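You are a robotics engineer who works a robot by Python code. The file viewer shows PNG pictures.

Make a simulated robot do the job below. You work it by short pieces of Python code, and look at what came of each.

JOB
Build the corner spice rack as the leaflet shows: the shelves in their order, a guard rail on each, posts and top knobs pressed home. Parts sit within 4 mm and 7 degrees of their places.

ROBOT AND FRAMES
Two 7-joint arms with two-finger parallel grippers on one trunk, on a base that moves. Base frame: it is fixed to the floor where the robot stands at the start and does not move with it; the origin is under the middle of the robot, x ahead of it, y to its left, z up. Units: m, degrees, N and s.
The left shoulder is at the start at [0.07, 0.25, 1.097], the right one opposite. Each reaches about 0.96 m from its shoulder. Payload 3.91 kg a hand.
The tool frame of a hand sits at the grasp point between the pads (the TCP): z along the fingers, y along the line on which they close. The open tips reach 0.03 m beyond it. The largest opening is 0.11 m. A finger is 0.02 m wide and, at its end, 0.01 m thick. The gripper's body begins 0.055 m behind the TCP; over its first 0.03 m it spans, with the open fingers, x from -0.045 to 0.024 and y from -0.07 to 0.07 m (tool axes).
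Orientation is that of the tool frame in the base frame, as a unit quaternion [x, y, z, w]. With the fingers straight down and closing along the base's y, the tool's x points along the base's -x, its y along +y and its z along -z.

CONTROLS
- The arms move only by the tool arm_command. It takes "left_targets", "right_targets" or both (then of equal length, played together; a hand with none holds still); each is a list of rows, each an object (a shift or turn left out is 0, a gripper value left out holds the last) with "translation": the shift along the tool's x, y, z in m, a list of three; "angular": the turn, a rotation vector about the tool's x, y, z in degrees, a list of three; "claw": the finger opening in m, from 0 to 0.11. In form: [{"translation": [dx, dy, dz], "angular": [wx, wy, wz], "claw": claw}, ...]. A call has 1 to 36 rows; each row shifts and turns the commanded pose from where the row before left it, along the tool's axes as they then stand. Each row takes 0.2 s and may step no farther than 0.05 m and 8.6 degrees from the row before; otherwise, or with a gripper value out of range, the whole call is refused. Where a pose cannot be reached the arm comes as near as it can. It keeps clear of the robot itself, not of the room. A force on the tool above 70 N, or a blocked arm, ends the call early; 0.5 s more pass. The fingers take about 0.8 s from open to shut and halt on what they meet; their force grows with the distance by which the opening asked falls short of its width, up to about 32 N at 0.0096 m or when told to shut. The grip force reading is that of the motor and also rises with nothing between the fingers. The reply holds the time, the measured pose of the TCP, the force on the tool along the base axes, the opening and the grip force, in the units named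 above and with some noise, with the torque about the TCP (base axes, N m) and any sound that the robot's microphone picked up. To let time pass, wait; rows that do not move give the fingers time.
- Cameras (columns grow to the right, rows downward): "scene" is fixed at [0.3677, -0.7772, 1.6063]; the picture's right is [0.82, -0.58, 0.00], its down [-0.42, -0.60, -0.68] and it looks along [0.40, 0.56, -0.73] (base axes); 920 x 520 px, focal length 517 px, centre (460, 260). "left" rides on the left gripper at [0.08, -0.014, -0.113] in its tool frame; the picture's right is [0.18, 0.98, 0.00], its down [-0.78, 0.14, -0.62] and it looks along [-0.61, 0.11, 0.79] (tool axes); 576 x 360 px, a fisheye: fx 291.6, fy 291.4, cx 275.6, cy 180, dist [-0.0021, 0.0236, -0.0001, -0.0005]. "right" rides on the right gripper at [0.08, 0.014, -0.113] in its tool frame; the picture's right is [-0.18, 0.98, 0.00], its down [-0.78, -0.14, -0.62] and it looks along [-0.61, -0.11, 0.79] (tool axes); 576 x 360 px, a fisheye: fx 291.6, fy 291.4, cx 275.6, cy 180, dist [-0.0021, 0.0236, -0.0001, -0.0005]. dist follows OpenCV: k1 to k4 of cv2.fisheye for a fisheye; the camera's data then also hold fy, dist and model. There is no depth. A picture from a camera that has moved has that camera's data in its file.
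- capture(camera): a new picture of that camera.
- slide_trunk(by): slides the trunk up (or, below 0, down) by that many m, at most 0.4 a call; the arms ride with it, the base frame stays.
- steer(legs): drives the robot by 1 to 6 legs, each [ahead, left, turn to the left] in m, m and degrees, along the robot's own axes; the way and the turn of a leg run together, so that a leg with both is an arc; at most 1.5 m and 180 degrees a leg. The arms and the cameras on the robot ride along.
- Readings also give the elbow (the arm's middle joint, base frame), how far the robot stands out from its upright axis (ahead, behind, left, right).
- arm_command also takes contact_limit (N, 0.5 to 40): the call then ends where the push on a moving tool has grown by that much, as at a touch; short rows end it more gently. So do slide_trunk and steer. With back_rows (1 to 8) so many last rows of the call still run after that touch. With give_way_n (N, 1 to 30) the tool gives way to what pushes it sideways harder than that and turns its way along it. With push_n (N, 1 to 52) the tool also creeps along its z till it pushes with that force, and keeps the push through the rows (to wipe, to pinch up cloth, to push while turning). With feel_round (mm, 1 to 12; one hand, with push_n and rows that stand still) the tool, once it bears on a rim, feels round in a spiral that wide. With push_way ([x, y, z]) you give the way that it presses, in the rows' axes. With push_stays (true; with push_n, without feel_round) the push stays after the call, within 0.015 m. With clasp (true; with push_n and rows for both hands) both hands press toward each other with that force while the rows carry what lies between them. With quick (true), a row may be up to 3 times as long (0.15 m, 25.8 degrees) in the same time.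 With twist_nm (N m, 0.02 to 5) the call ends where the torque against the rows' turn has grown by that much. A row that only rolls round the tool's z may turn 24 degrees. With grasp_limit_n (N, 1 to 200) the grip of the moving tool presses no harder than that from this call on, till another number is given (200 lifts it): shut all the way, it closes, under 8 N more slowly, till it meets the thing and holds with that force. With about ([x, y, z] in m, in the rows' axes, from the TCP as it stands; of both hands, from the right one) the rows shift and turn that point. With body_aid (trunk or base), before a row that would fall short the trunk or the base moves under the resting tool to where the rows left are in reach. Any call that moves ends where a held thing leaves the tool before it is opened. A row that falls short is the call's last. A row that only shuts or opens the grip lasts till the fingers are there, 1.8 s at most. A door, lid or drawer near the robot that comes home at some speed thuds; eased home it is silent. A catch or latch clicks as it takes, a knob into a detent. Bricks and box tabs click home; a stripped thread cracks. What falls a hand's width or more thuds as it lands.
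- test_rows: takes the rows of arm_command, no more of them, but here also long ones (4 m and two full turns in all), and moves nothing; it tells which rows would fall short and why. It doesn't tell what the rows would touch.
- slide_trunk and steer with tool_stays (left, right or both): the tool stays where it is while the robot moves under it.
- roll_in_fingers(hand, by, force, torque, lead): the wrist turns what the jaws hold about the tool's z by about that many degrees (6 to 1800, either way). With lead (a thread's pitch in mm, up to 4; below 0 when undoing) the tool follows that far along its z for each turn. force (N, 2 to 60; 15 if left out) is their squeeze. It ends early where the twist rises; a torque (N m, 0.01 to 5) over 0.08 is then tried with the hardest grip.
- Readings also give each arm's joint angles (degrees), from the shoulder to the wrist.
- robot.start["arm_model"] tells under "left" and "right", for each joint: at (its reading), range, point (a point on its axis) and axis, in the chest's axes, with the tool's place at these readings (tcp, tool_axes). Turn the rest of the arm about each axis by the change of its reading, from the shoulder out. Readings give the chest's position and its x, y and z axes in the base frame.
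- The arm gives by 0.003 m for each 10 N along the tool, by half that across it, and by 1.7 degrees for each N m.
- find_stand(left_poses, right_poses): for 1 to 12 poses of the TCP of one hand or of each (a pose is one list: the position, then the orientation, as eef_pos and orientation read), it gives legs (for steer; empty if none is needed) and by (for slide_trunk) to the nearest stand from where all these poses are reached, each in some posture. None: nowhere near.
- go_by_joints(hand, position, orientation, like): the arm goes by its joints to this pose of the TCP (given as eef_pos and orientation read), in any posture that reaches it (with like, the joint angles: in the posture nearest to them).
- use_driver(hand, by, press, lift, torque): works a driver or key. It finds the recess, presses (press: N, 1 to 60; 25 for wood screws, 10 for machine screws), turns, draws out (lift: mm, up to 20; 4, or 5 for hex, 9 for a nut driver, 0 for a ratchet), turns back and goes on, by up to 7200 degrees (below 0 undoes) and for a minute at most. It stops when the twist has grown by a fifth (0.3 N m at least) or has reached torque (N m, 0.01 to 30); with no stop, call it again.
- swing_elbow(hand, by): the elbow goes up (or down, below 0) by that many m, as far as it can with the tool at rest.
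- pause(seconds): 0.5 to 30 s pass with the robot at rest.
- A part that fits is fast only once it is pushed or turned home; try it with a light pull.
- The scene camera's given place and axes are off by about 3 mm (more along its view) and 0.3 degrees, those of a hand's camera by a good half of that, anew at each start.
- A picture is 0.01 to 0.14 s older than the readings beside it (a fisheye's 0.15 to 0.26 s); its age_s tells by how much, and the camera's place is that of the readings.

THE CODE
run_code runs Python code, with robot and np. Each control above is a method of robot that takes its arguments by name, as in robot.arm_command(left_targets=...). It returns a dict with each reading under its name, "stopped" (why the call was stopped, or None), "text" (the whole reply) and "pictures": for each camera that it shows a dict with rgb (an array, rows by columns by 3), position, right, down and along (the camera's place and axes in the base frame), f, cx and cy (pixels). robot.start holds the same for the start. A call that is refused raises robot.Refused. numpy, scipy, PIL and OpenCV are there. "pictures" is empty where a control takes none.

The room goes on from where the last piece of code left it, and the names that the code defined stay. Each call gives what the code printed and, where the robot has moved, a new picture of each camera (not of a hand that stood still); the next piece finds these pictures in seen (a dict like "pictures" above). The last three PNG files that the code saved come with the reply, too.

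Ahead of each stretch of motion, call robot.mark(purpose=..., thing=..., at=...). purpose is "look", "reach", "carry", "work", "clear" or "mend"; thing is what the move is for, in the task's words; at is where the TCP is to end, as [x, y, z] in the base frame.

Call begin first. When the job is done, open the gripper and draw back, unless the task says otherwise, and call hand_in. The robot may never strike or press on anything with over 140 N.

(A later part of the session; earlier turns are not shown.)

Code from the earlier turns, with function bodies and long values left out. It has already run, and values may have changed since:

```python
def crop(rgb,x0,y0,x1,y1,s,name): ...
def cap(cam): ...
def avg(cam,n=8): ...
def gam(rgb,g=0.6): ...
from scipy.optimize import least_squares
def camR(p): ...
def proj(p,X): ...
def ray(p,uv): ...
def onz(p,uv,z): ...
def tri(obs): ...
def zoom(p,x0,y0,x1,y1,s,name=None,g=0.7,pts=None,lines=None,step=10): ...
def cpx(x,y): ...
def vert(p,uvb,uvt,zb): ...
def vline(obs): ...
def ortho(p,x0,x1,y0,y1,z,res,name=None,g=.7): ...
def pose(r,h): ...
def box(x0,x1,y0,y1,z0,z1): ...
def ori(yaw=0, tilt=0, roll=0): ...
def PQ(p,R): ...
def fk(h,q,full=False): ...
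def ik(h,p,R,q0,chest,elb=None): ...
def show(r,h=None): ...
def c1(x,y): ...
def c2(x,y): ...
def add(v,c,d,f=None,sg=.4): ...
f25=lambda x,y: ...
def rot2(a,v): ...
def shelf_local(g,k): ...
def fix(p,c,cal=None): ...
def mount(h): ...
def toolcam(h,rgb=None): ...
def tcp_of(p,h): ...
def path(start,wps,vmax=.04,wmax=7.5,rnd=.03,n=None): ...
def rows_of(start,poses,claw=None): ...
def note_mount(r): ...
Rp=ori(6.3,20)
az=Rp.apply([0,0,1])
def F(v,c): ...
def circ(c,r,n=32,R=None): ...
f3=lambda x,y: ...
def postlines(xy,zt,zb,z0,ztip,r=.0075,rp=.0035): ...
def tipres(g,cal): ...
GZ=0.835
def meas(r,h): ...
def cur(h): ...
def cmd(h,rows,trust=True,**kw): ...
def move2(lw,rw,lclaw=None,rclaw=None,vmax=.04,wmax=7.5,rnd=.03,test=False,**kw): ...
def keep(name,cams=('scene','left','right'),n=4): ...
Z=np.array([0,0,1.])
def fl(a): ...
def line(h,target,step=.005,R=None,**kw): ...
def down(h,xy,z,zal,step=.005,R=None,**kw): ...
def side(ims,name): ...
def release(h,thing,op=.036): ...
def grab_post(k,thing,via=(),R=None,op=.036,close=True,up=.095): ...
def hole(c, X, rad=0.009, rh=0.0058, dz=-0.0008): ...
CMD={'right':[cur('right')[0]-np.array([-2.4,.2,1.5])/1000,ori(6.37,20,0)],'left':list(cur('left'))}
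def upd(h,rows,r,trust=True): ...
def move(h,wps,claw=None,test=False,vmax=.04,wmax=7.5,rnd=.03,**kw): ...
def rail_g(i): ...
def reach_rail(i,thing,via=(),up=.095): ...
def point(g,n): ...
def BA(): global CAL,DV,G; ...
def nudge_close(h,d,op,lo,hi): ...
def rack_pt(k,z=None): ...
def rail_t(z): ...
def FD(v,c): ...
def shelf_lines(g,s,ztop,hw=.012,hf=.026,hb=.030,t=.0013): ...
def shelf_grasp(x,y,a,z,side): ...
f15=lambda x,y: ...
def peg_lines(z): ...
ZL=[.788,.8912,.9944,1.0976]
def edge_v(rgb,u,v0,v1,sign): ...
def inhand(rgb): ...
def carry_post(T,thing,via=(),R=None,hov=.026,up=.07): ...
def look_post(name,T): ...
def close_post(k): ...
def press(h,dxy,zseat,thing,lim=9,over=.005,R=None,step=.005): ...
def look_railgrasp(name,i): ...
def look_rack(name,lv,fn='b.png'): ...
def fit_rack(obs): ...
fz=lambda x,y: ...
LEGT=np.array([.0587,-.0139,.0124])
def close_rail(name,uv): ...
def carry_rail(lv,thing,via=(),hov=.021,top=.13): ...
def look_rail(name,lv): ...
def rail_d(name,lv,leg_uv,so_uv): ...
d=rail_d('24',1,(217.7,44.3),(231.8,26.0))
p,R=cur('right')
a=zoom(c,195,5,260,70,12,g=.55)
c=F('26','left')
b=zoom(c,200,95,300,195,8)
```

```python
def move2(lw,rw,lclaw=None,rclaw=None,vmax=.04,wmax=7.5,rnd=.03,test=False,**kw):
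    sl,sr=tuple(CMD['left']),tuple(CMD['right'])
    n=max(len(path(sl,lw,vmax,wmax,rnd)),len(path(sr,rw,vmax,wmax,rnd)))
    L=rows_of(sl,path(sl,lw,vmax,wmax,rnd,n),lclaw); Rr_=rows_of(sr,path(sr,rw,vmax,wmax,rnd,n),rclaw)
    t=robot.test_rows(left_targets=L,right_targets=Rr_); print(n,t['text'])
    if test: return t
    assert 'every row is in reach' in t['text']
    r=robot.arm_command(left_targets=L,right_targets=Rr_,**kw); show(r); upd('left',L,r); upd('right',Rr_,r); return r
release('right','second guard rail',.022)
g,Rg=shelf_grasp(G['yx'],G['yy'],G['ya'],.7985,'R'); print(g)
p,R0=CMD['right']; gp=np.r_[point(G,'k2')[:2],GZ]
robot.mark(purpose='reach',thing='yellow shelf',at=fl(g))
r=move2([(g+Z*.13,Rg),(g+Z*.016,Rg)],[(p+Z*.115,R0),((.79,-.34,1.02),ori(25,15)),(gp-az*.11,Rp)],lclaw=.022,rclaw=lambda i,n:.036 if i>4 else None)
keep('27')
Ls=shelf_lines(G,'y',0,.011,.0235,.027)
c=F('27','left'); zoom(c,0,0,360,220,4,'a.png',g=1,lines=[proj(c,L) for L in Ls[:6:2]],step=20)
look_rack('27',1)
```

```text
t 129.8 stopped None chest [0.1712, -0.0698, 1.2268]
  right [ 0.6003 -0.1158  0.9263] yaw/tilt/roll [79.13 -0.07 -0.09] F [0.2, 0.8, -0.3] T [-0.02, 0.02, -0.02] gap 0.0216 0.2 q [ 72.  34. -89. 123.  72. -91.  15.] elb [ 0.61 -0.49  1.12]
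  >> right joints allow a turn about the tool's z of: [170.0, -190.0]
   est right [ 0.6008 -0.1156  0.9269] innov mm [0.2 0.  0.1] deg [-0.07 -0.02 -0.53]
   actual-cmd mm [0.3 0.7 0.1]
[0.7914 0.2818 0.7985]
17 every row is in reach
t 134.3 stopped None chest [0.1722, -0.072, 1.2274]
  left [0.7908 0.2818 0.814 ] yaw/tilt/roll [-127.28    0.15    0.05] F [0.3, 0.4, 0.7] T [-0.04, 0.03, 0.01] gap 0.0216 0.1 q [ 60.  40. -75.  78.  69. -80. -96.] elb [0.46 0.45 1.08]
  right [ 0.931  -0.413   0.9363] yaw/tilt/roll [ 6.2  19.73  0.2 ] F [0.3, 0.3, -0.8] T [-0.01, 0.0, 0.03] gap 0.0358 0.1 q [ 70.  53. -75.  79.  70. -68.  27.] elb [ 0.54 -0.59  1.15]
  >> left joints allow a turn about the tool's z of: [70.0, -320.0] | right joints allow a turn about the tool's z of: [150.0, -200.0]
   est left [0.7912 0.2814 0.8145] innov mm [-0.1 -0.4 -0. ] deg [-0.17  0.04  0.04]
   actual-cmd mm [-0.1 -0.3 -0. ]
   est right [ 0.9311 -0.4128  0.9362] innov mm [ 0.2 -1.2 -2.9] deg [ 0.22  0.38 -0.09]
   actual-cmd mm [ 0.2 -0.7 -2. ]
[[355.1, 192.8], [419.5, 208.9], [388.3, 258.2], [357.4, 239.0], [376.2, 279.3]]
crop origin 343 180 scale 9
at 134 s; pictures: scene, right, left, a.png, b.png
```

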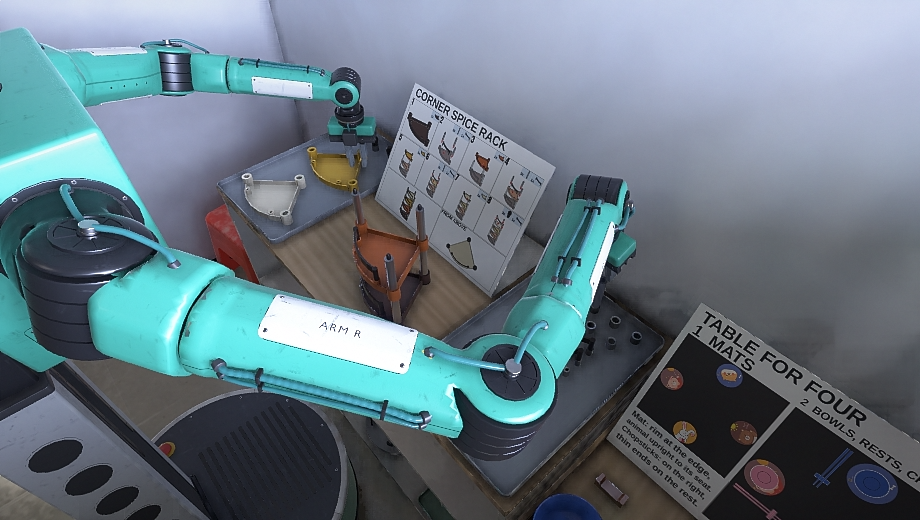

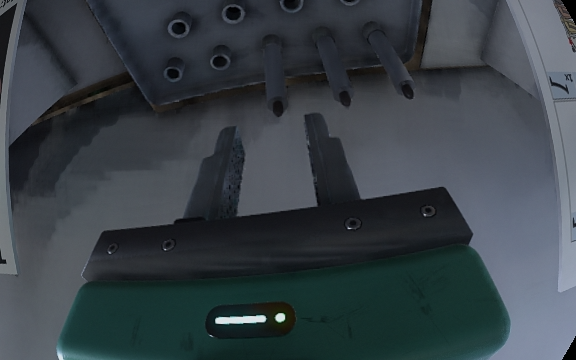

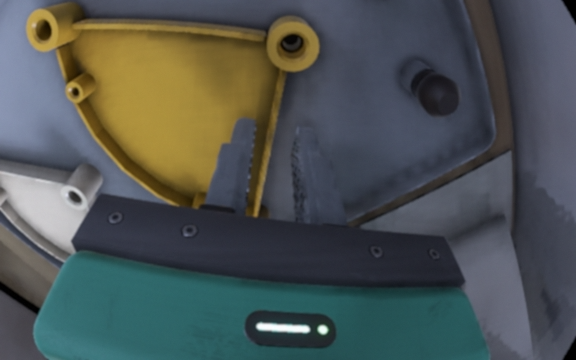

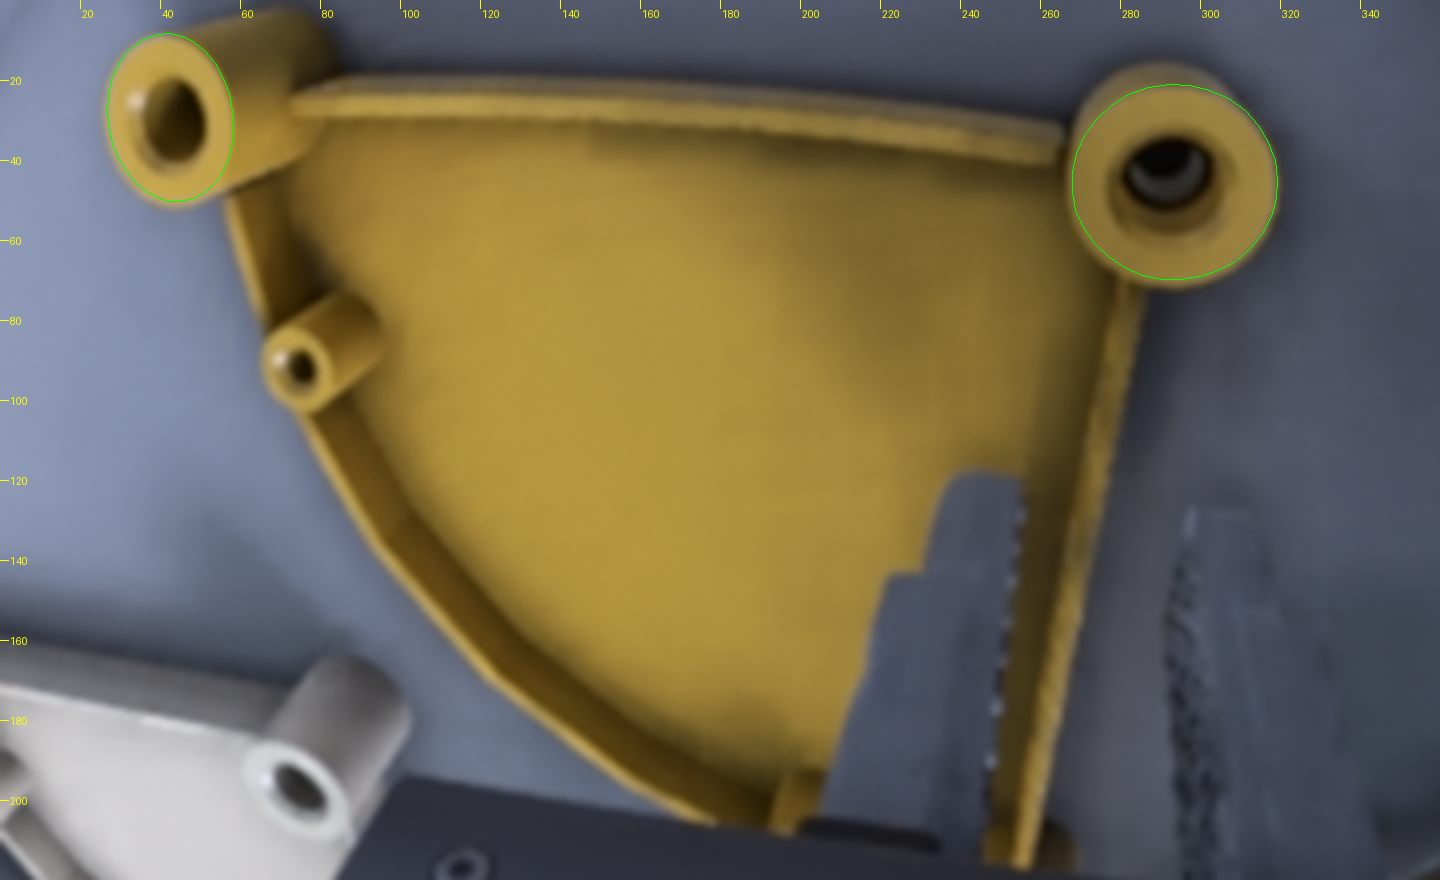

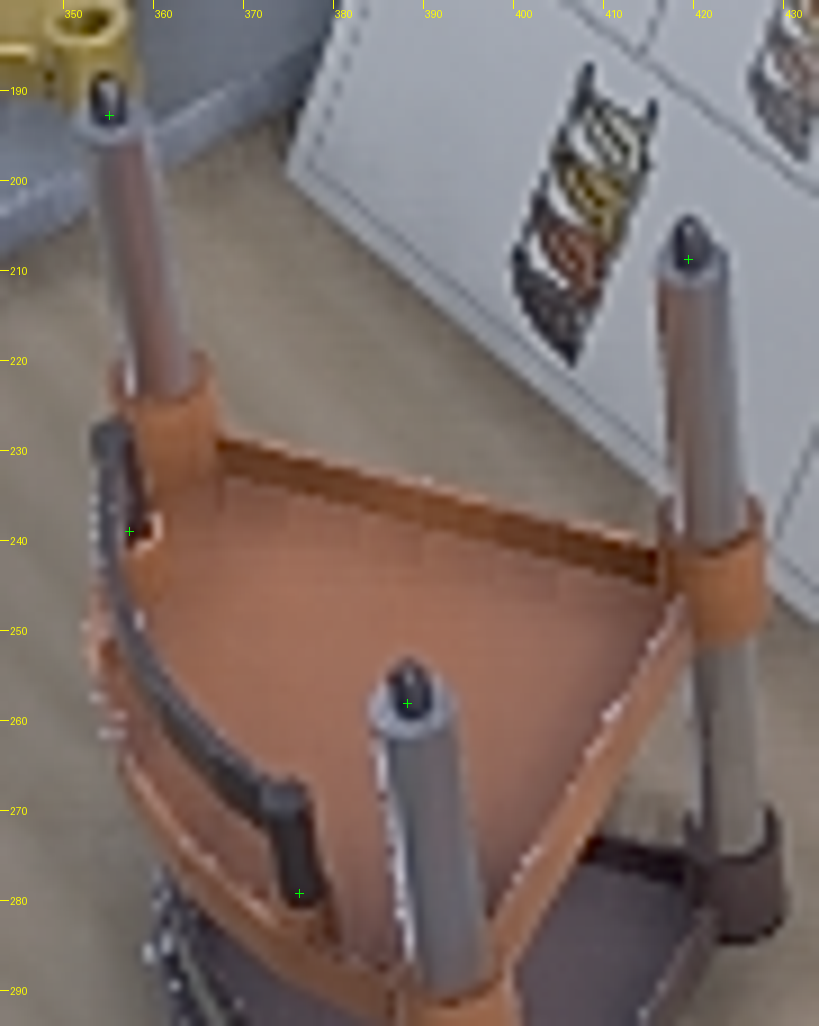

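```python
c=F('27','scene'); fz=lambda x,y:(343+x/9,180+y/9)
fit_rack([(c,k,ZL[1]+.076,fz(*uv),.3) for k,uv in {'l':(110,116),'c':(693,260),'r':(411,704)}.items()])
c=F('27','left'); p,R=cur('left'); f27=lambda x,y:(x/4,y/4)
d27={'yC':(1174,187),'yL':(169,121),'y1':(297,370),'wC':(296,789)}
add('27','left',d27,f27,.3)
for k in d27: X=onz(c,f27(*d27[k]),point(G,k)[2]); print(k,X,point(G,k),R.inv().apply(X-p))
w=np.mean([R.inv().apply(onz(c,f27(*uv),G['zo']-.011)-p) for uv in [(1025,850),(1129,300)]],0); print(w)
xy=(p+R.apply([-.0005,w[1],0]))[:2]
r=down('left',xy,.7988,.806,contact_limit=3)
r=cmd('left',[{'claw':0.0}])
keep('28',('left',)); c=F('28','left'); zoom(c,0,0,360,220,4,'a.png',g=1,lines=[proj(c,L) for L in Ls[:6:2]],step=20)
```

```text
rack [  0.7279  -0.1389 -10.2456] [ 0.5  0.1 -0.6 -0.1  0.2  0.1]
yC [0.8232 0.3237 0.7925] [0.8235 0.3239 0.7925] [ 0.053  -0.0002  0.0219]
yL [0.7161 0.4054 0.7925] [0.7162 0.4057 0.7925] [ 0.0532 -0.1349  0.0217]
y1 [0.7012 0.3664 0.7845] [0.7021 0.3665 0.7845] [ 0.0132 -0.1231  0.0298]
wC [0.6401 0.312  0.7925] [0.6401 0.3115 0.7925] [-0.0672 -0.1388  0.022 ]
[-0.0145 -0.0015  0.033 ]
t 135.6 stopped None chest [0.1722, -0.072, 1.2274]
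  left [0.7888 0.283  0.8002] yaw/tilt/roll [-127.28    0.15    0.05] F [-0.6, 0.2, -0.5] T [-0.02, -0.01, 0.0] gap 0.0216 0.1 q [ 59.  39. -75.  76.  68. -79. -97.] elb [0.46 0.45 1.07]
  >> left joints allow a turn about the tool's z of: [70.0, -320.0]
   est left [0.7897 0.2822 0.7995] innov mm [-0.2  0.6  1.4] deg [-0.01  0.01 -0.01]
   actual-cmd mm [-0.2 -0.1  0.6]
t 136.3 stopped None chest [0.1723, -0.072, 1.2274]
  left [0.7886 0.2828 0.8001] yaw/tilt/roll [-127.28    0.15    0.05] F [-1.1, -1.9, 0.5] T [-0.11, 0.04, -0.05] gap 0.0021 31.9 q [ 59.  39. -75.  76.  68. -79. -97.] elb [0.46 0.45 1.07]
  >> left joints allow a turn about the tool's z of: [70.0, -320.0]
   est left [0.7896 0.2822 0.7997] innov mm [-0.3  0.1  0.7] deg [-0.    0.04 -0.02]
   actual-cmd mm [-0.3 -0.   0.8]
at 136 s; pictures: scene, left, a.png
```

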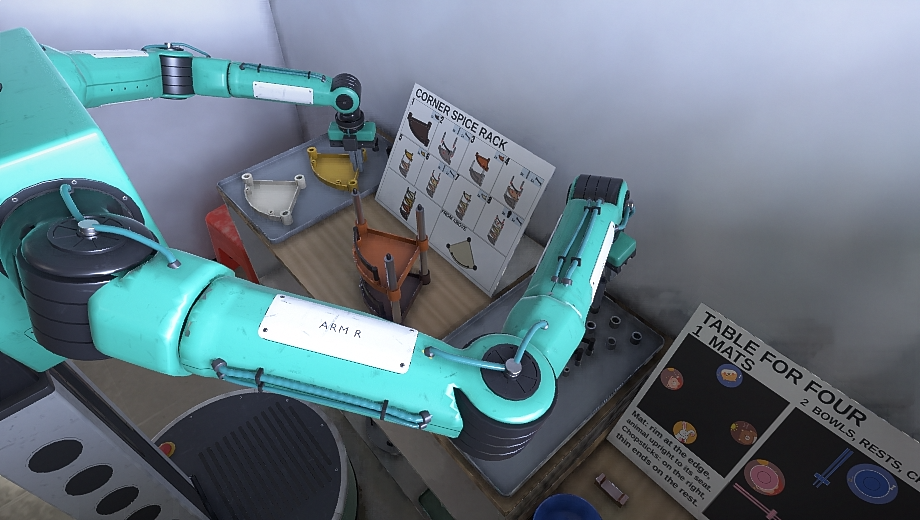

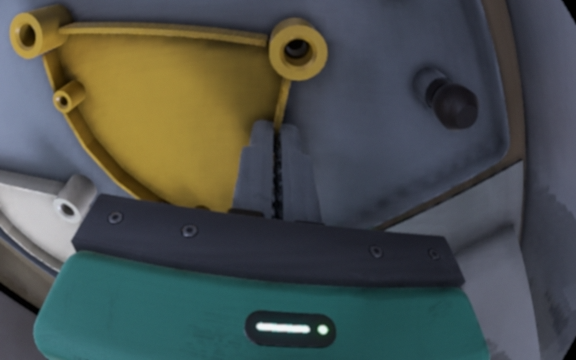

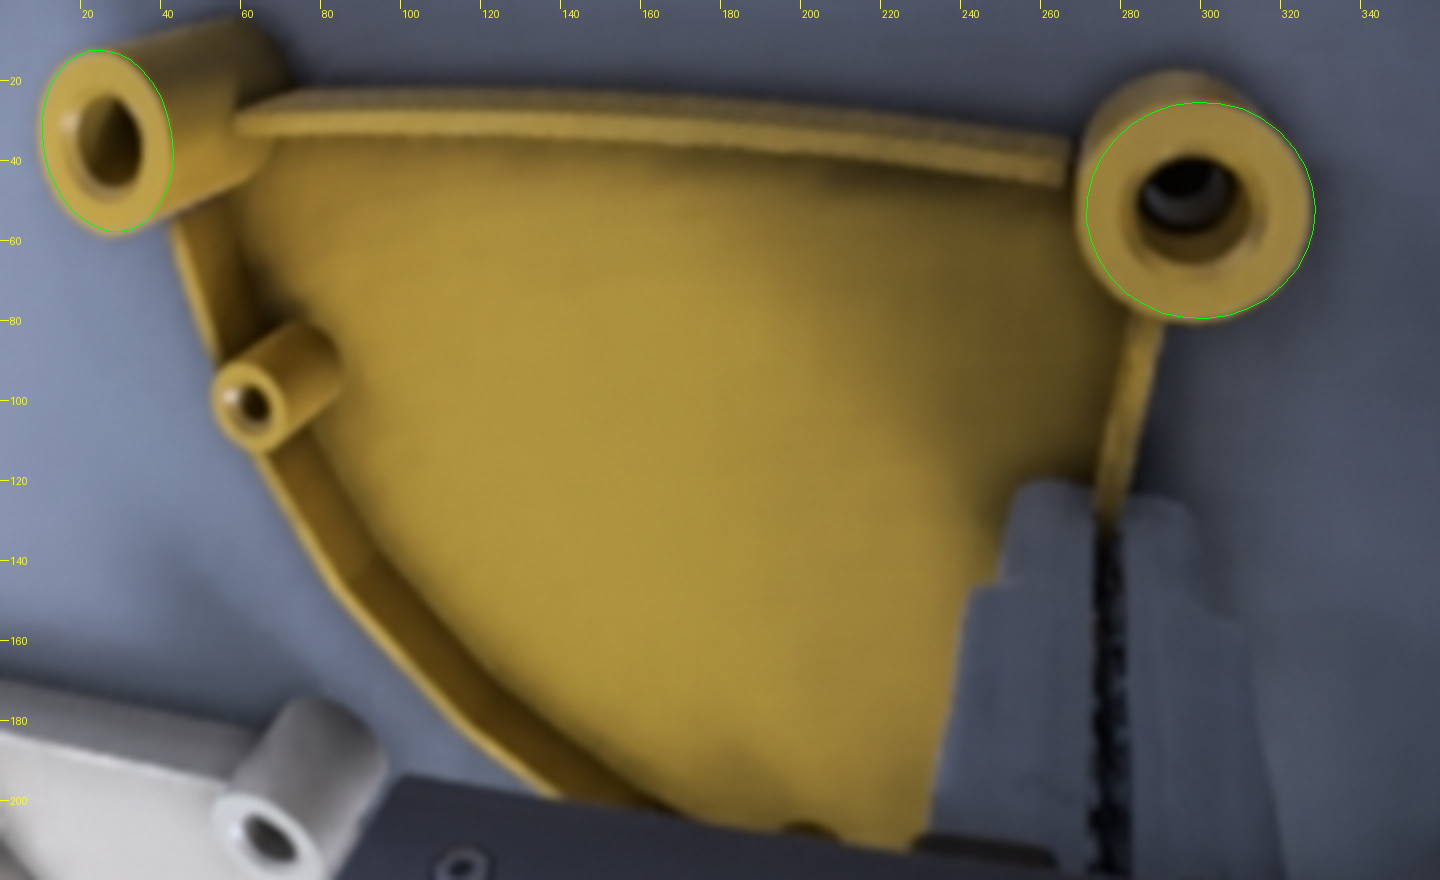

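```python
c=F('28','left'); p,R=cur('left')
Ct=R.inv().apply(onz(c,(298.5,53.0),G['zo'])-p); Lt_=R.inv().apply(onz(c,(26.3,35.6),G['zo'])-p); print(Ct,Lt_)
def carry_shelf(lv,thing,via,hov=.023):
    RT=ori(G['Aa']-135,0,-.4); T=rack_pt('c',ZL[lv])-RT.apply(Ct); print(T)
    p,R0=CMD['left']; wps=[(p+Z*.08,R0),(np.r_[via,T[2]+.05],ori(-135,0)),(T+Z*.05,RT),(T+Z*hov,RT)]
    t=move('left',wps,test=True,rnd=.04); assert 'every row' in t['text']
    robot.mark(purpose='carry',thing=thing,at=fl(T))
    move('left',wps,rnd=.04); return T
def look_shelf(name,lv):
    keep(name); c=F(name,'left'); p,R=cur('left'); z=ZL[lv]-.027
    Ls=[]
    for t in (Ct,Lt_):
        X=p+R.apply(t); Y=np.r_[X[:2],z]; Ls+=[circ(X,.012),circ(Y,.0078),circ(Y+Z*.011,.002),circ(Y-Z*.076,.0078)]
    a=zoom(c,250,0,340,90,9,g=.8,lines=[proj(c,L) for L in Ls]); b=zoom(c,250,0,340,90,9,g=.6); side([a,b],'a.png')
    zoom(c,0,0,160,85,8,'b.png',g=.8,lines=[proj(c,L) for L in Ls])
    c=F(name,'scene'); X=np.array([rack_pt(k,z) for k in 'lcr']); uv=proj(c,X); x0,y0=(uv.min(0)-[20,35]).astype(int); x1,y1=(uv.max(0)+20).astype(int)
    zoom(c,x0,y0,x1,y1,9,'c.png',lines=[proj(c,circ(rack_pt(k,(p+R.apply(Ct))[2]),.012)) for k in 'lcr'])
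T=carry_shelf(2,'yellow shelf',(.75,.14))
look_shelf('29',2)
```

```text
[0.0537 0.0009 0.0071] [ 0.0539 -0.1332  0.007 ]
[ 0.6833 -0.1687  1.0015]
19 every row is in reach
t 141.0 stopped None chest [0.1714, -0.0735, 1.2282]
  left [ 0.6846 -0.1697  1.0223] yaw/tilt/roll [-145.09    0.01   -0.36] F [-0.4, -0.4, -1.3] T [-0.05, -0.03, -0.03] gap 0.0021 32.5 q [ 82.  -2. -83.  87.  81. -97. -63.] elb [0.6  0.19 1.17]
  >> left joints allow a turn about the tool's z of: [100.0, -240.0]
   est left [ 0.6847 -0.1706  1.0229] innov mm [ 1.4 -2.2 -3.2] deg [ 0.09 -0.16  0.08]
   actual-cmd mm [ 1.3 -1.7 -1.4]
at 141 s; pictures: scene, left, a.png, b.png, c.png
```

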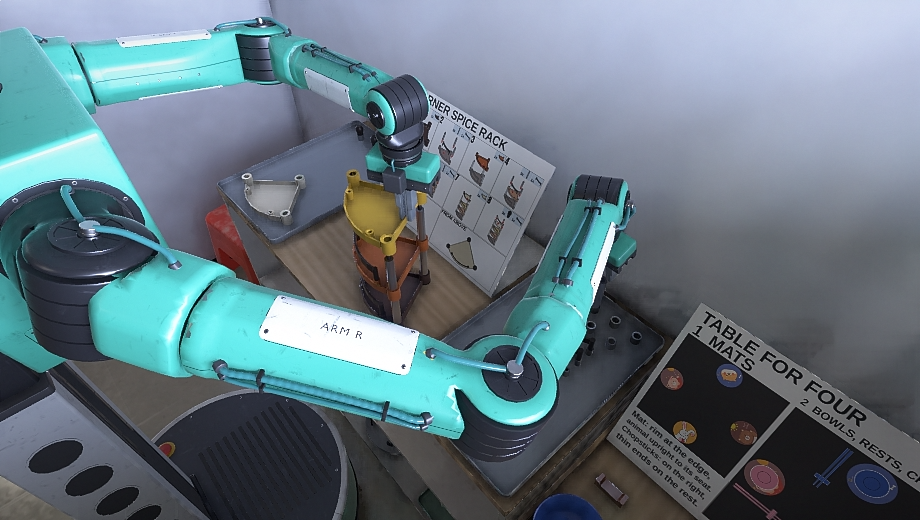

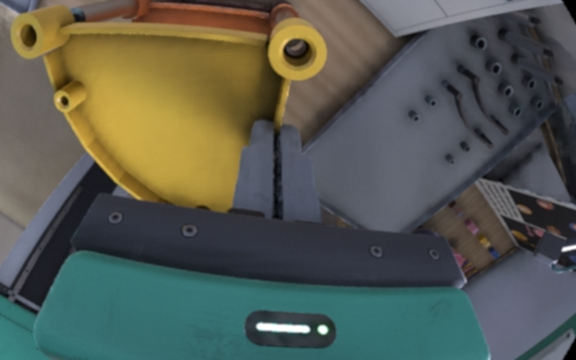

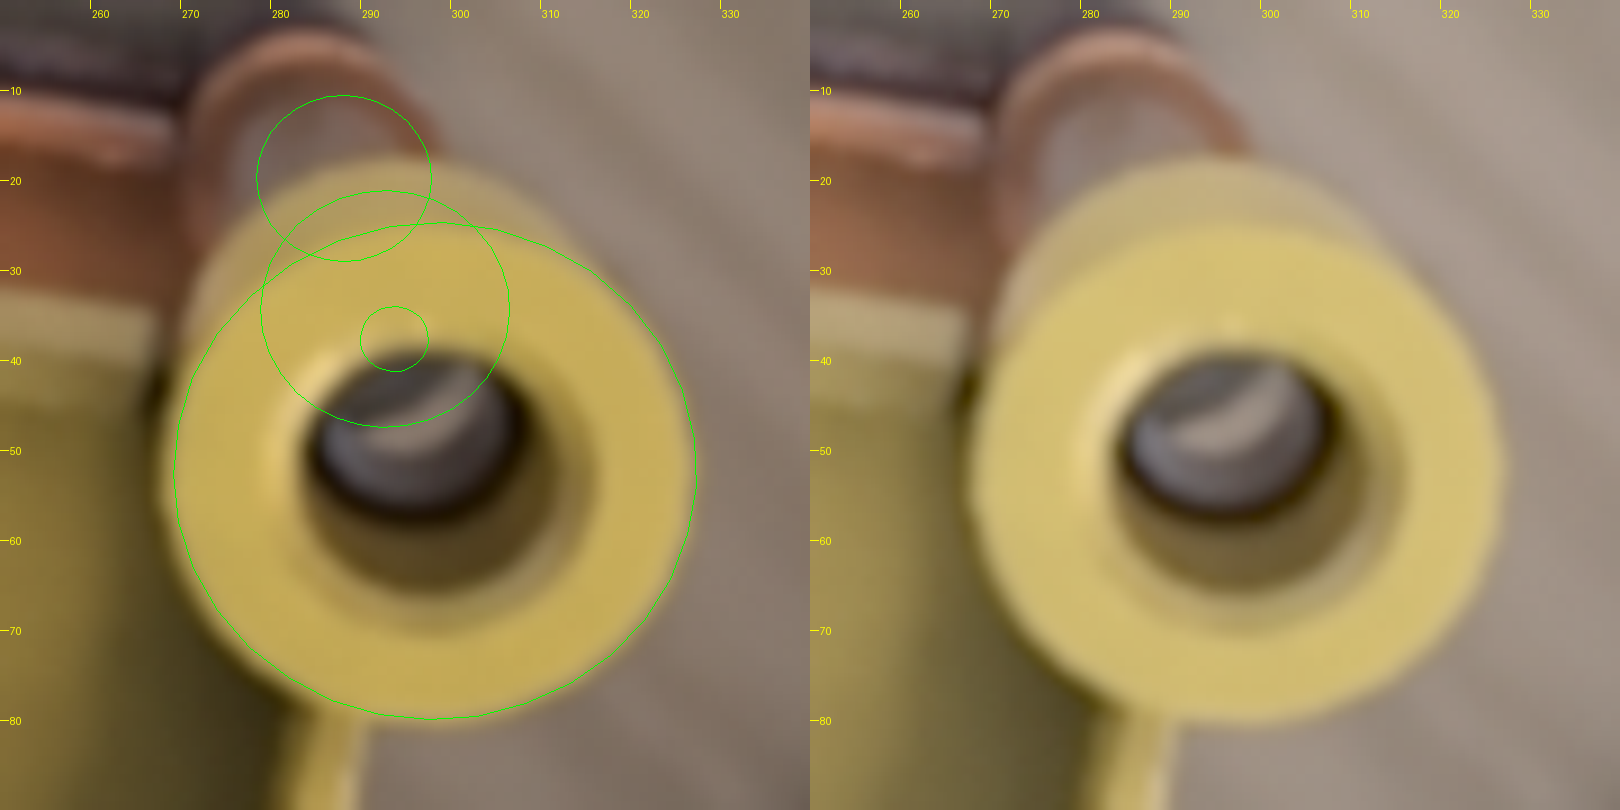

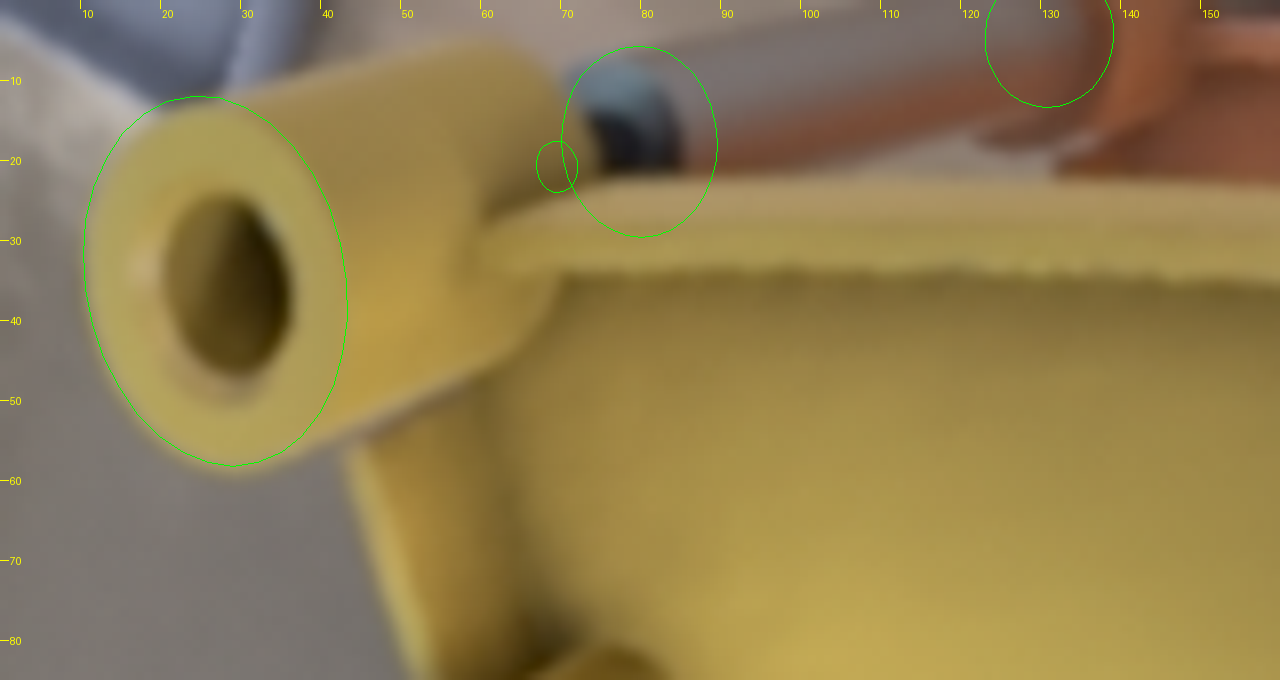

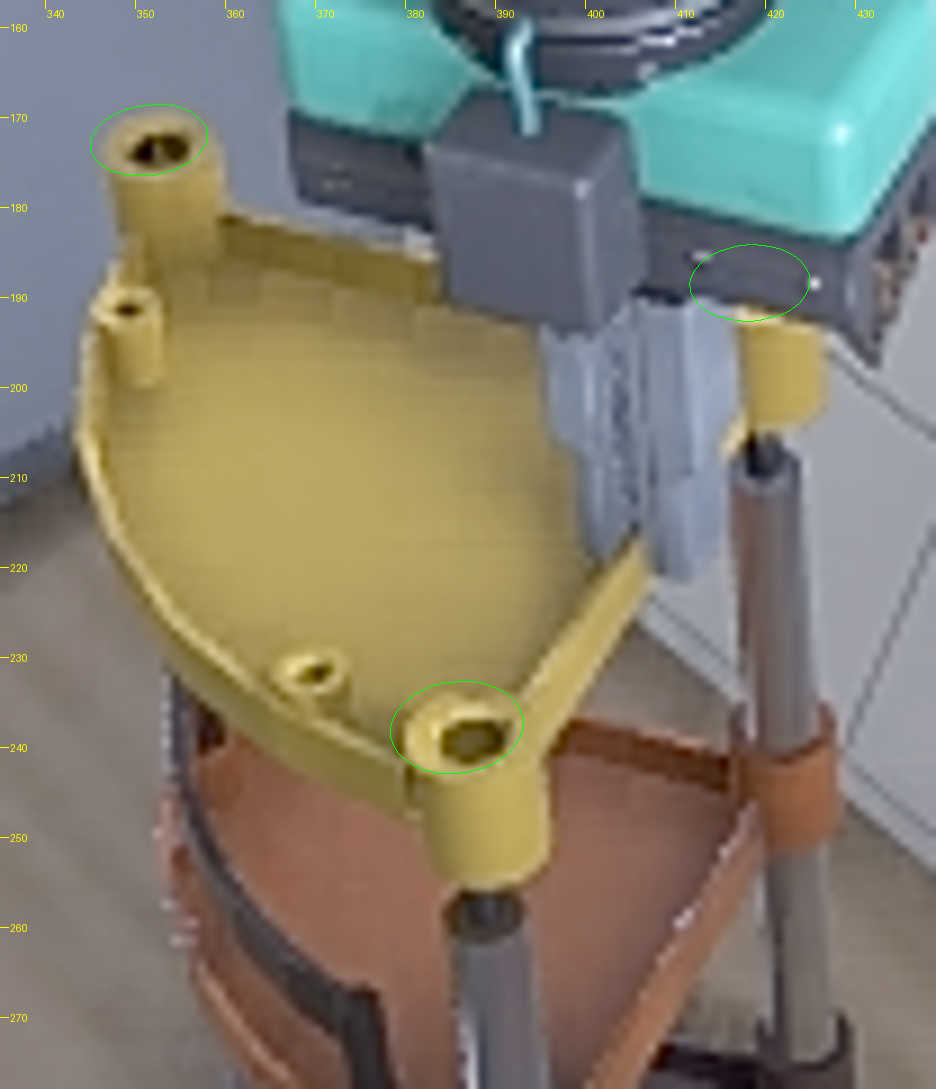

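```python
c=F('29','left'); p,R=cur('left'); z=ZL[2]-.027
d1=onz(c,(284.7,19.7),z-.076)-(p+R.apply(Ct)); d2=onz(c,(75.9,18.3),z)-(p+R.apply(Lt_))
c=F('29','scene'); zt=(p+R.apply(Ct))[2]; ds=[]
for k,dd in (('l',(14,9)),('r',(13,11))):
    X=rack_pt(k,zt); ds.append(X-onz(c,proj(c,X)[0]+np.array(dd)/9,zt))
D=np.array([d1,d2]+ds)[:,:2]; print(D*1000); d=D.mean(0)*.9
assert np.linalg.norm(d)<.004
r=down('left',p[:2]+d,T[2]-.0025,p[2]-.004,step=.003,contact_limit=5)
keep('30')
c=F('30','scene'); zoom(c,335,160,440,280,9,'a.png',lines=[proj(c,circ(rack_pt(k,ZL[2]),.012)) for k in 'lcr'])
```

```text
[[-1.929   2.0727]
 [-1.9863  2.4431]
 [-0.973   4.3713]
 [-0.5128  3.8296]]
t 142.9 stopped stopped in row 7 (left hand): the force on the tool changed by as much as was asked; the commanded pose now lies on the row's line, as far along as the tool got chest [0.1713, -0.0738, 1.2282]
  left [ 0.6827 -0.1669  1.008 ] yaw/tilt/roll [-144.98    0.01   -0.36] F [0.0, -2.2, -0.5] T [-0.06, -0.06, 0.05] gap 0.0021 32.1 q [ 81.  -1. -84.  88.  80. -96. -63.] elb [0.61 0.2  1.17]
  >> left joints allow a turn about the tool's z of: [100.0, -240.0] | stopped in row 7 (left hand): the force on the tool changed by as much as was asked; the commanded pose now lies on the row's line, as far along as the tool got
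   est left [ 0.6826 -0.167   1.0091] innov mm [-0.9  0.7 10.2] deg [-0.05  0.03  0.07]
   actual-cmd mm [ 0.4 -0.9 -0. ]
at 143 s; pictures: scene, left, a.png
```

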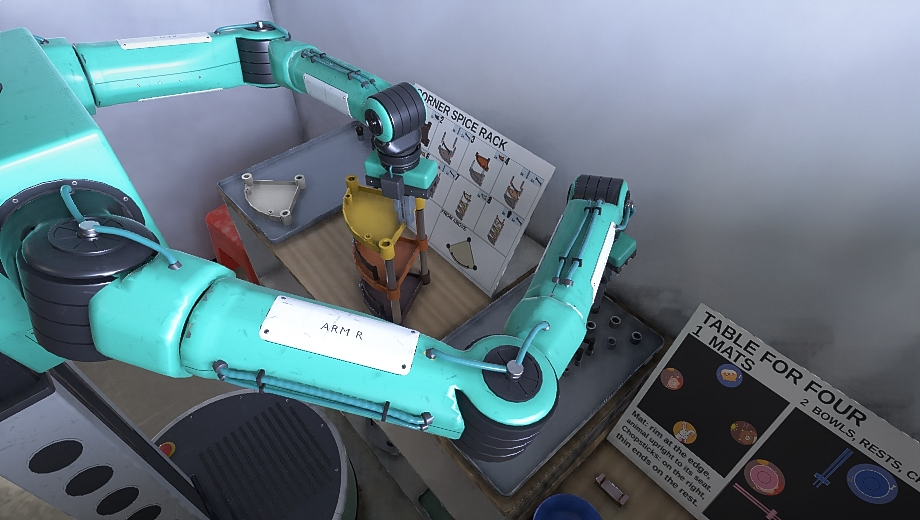

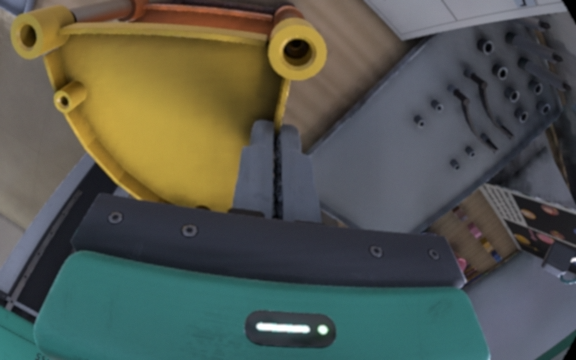

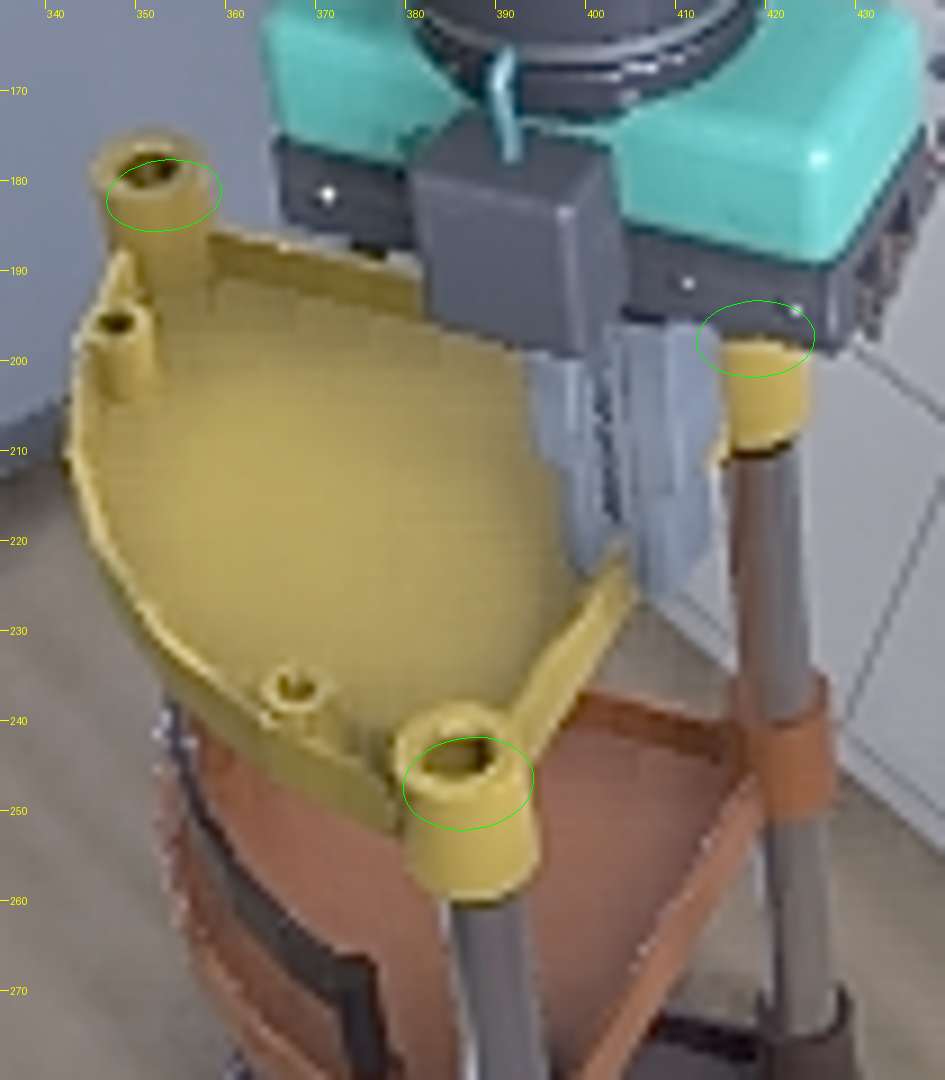

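```python
look_shelf('31',2)
```

```text
at 143 s; pictures: a.png, b.png, c.png
```

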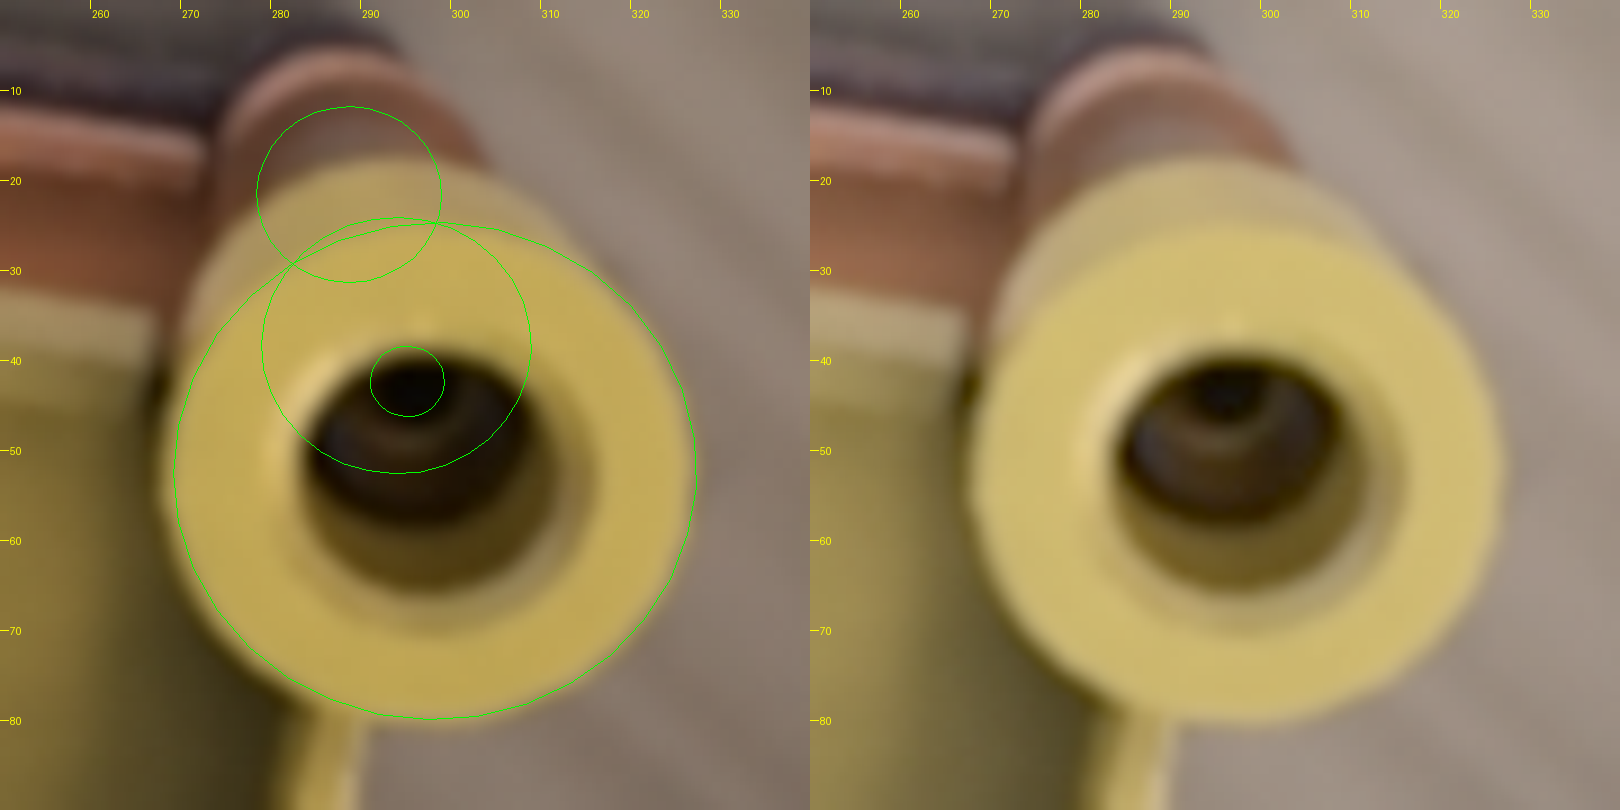

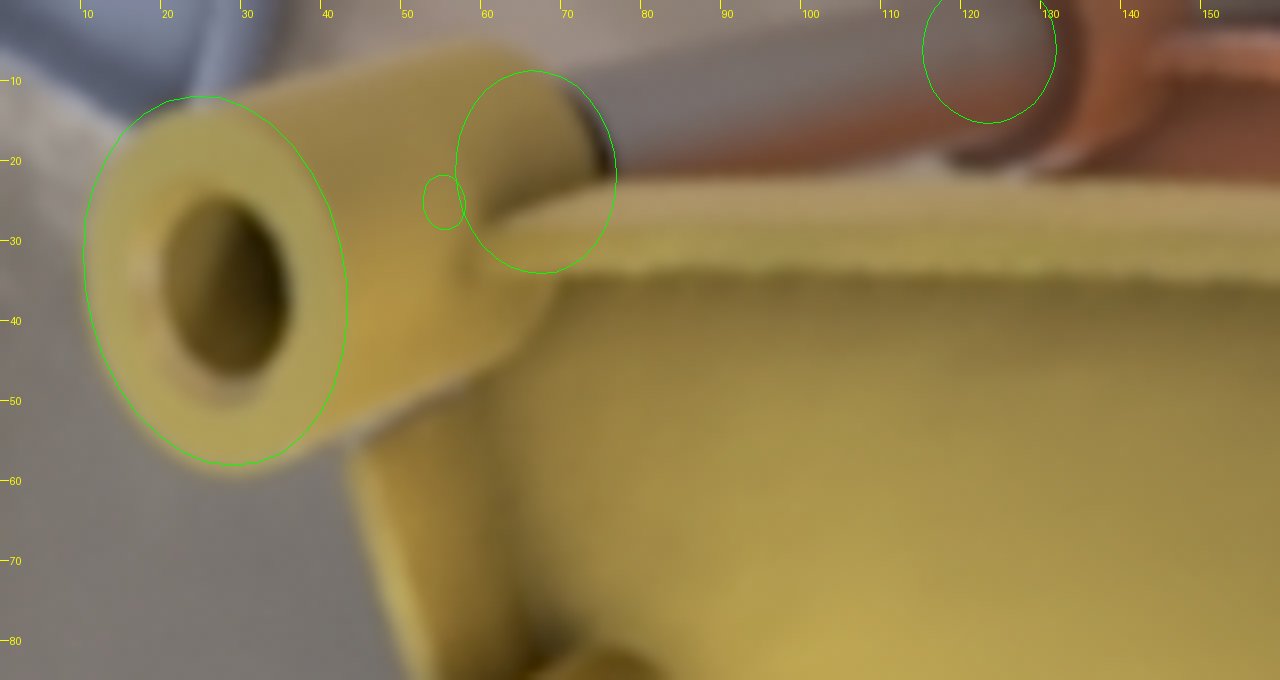

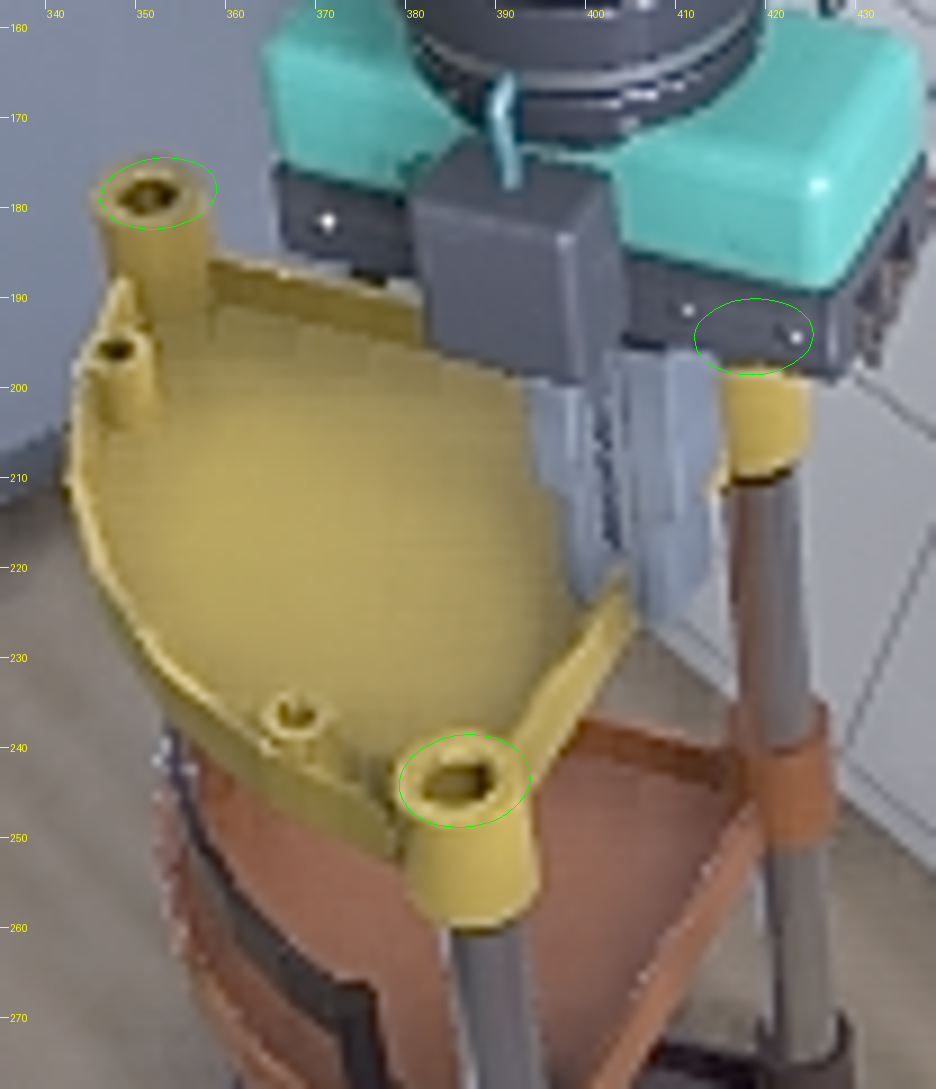

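```python
p,R=cur('left')
r=down('left',p[:2]+[.0006,-.0007],T[2]-.003,p[2]-.002,step=.002,contact_limit=7)
keep('32')
c=F('32','scene'); zoom(c,335,160,440,280,9,'a.png',lines=[proj(c,circ(rack_pt(k,ZL[2]),.012)) for k in 'lcr'])
```

```text
t 145.0 stopped stopped in row 6 (left hand): the force on the tool changed by as much as was asked; the commanded pose now lies on the row's line, as far along as the tool got chest [0.1714, -0.0737, 1.2282]
  left [ 0.6827 -0.167   1.0018] yaw/tilt/roll [-144.83    0.04   -0.25] F [1.0, -0.6, -0.1] T [-0.02, -0.05, 0.02] gap 0.0021 32.3 q [ 80.  -1. -84.  87.  80. -96. -63.] elb [0.6  0.2  1.16]
  >> left joints allow a turn about the tool's z of: [100.0, -240.0] | stopped in row 6 (left hand): the force on the tool changed by as much as was asked; the commanded pose now lies on the row's line, as far along as the tool got
   est left [ 0.6827 -0.1675  1.0028] innov mm [-0.5  0.2  4.3] deg [-0.13  0.04  0.12]
   actual-cmd mm [-0.1 -0.7 -0. ]
at 145 s; pictures: scene, left, a.png
```

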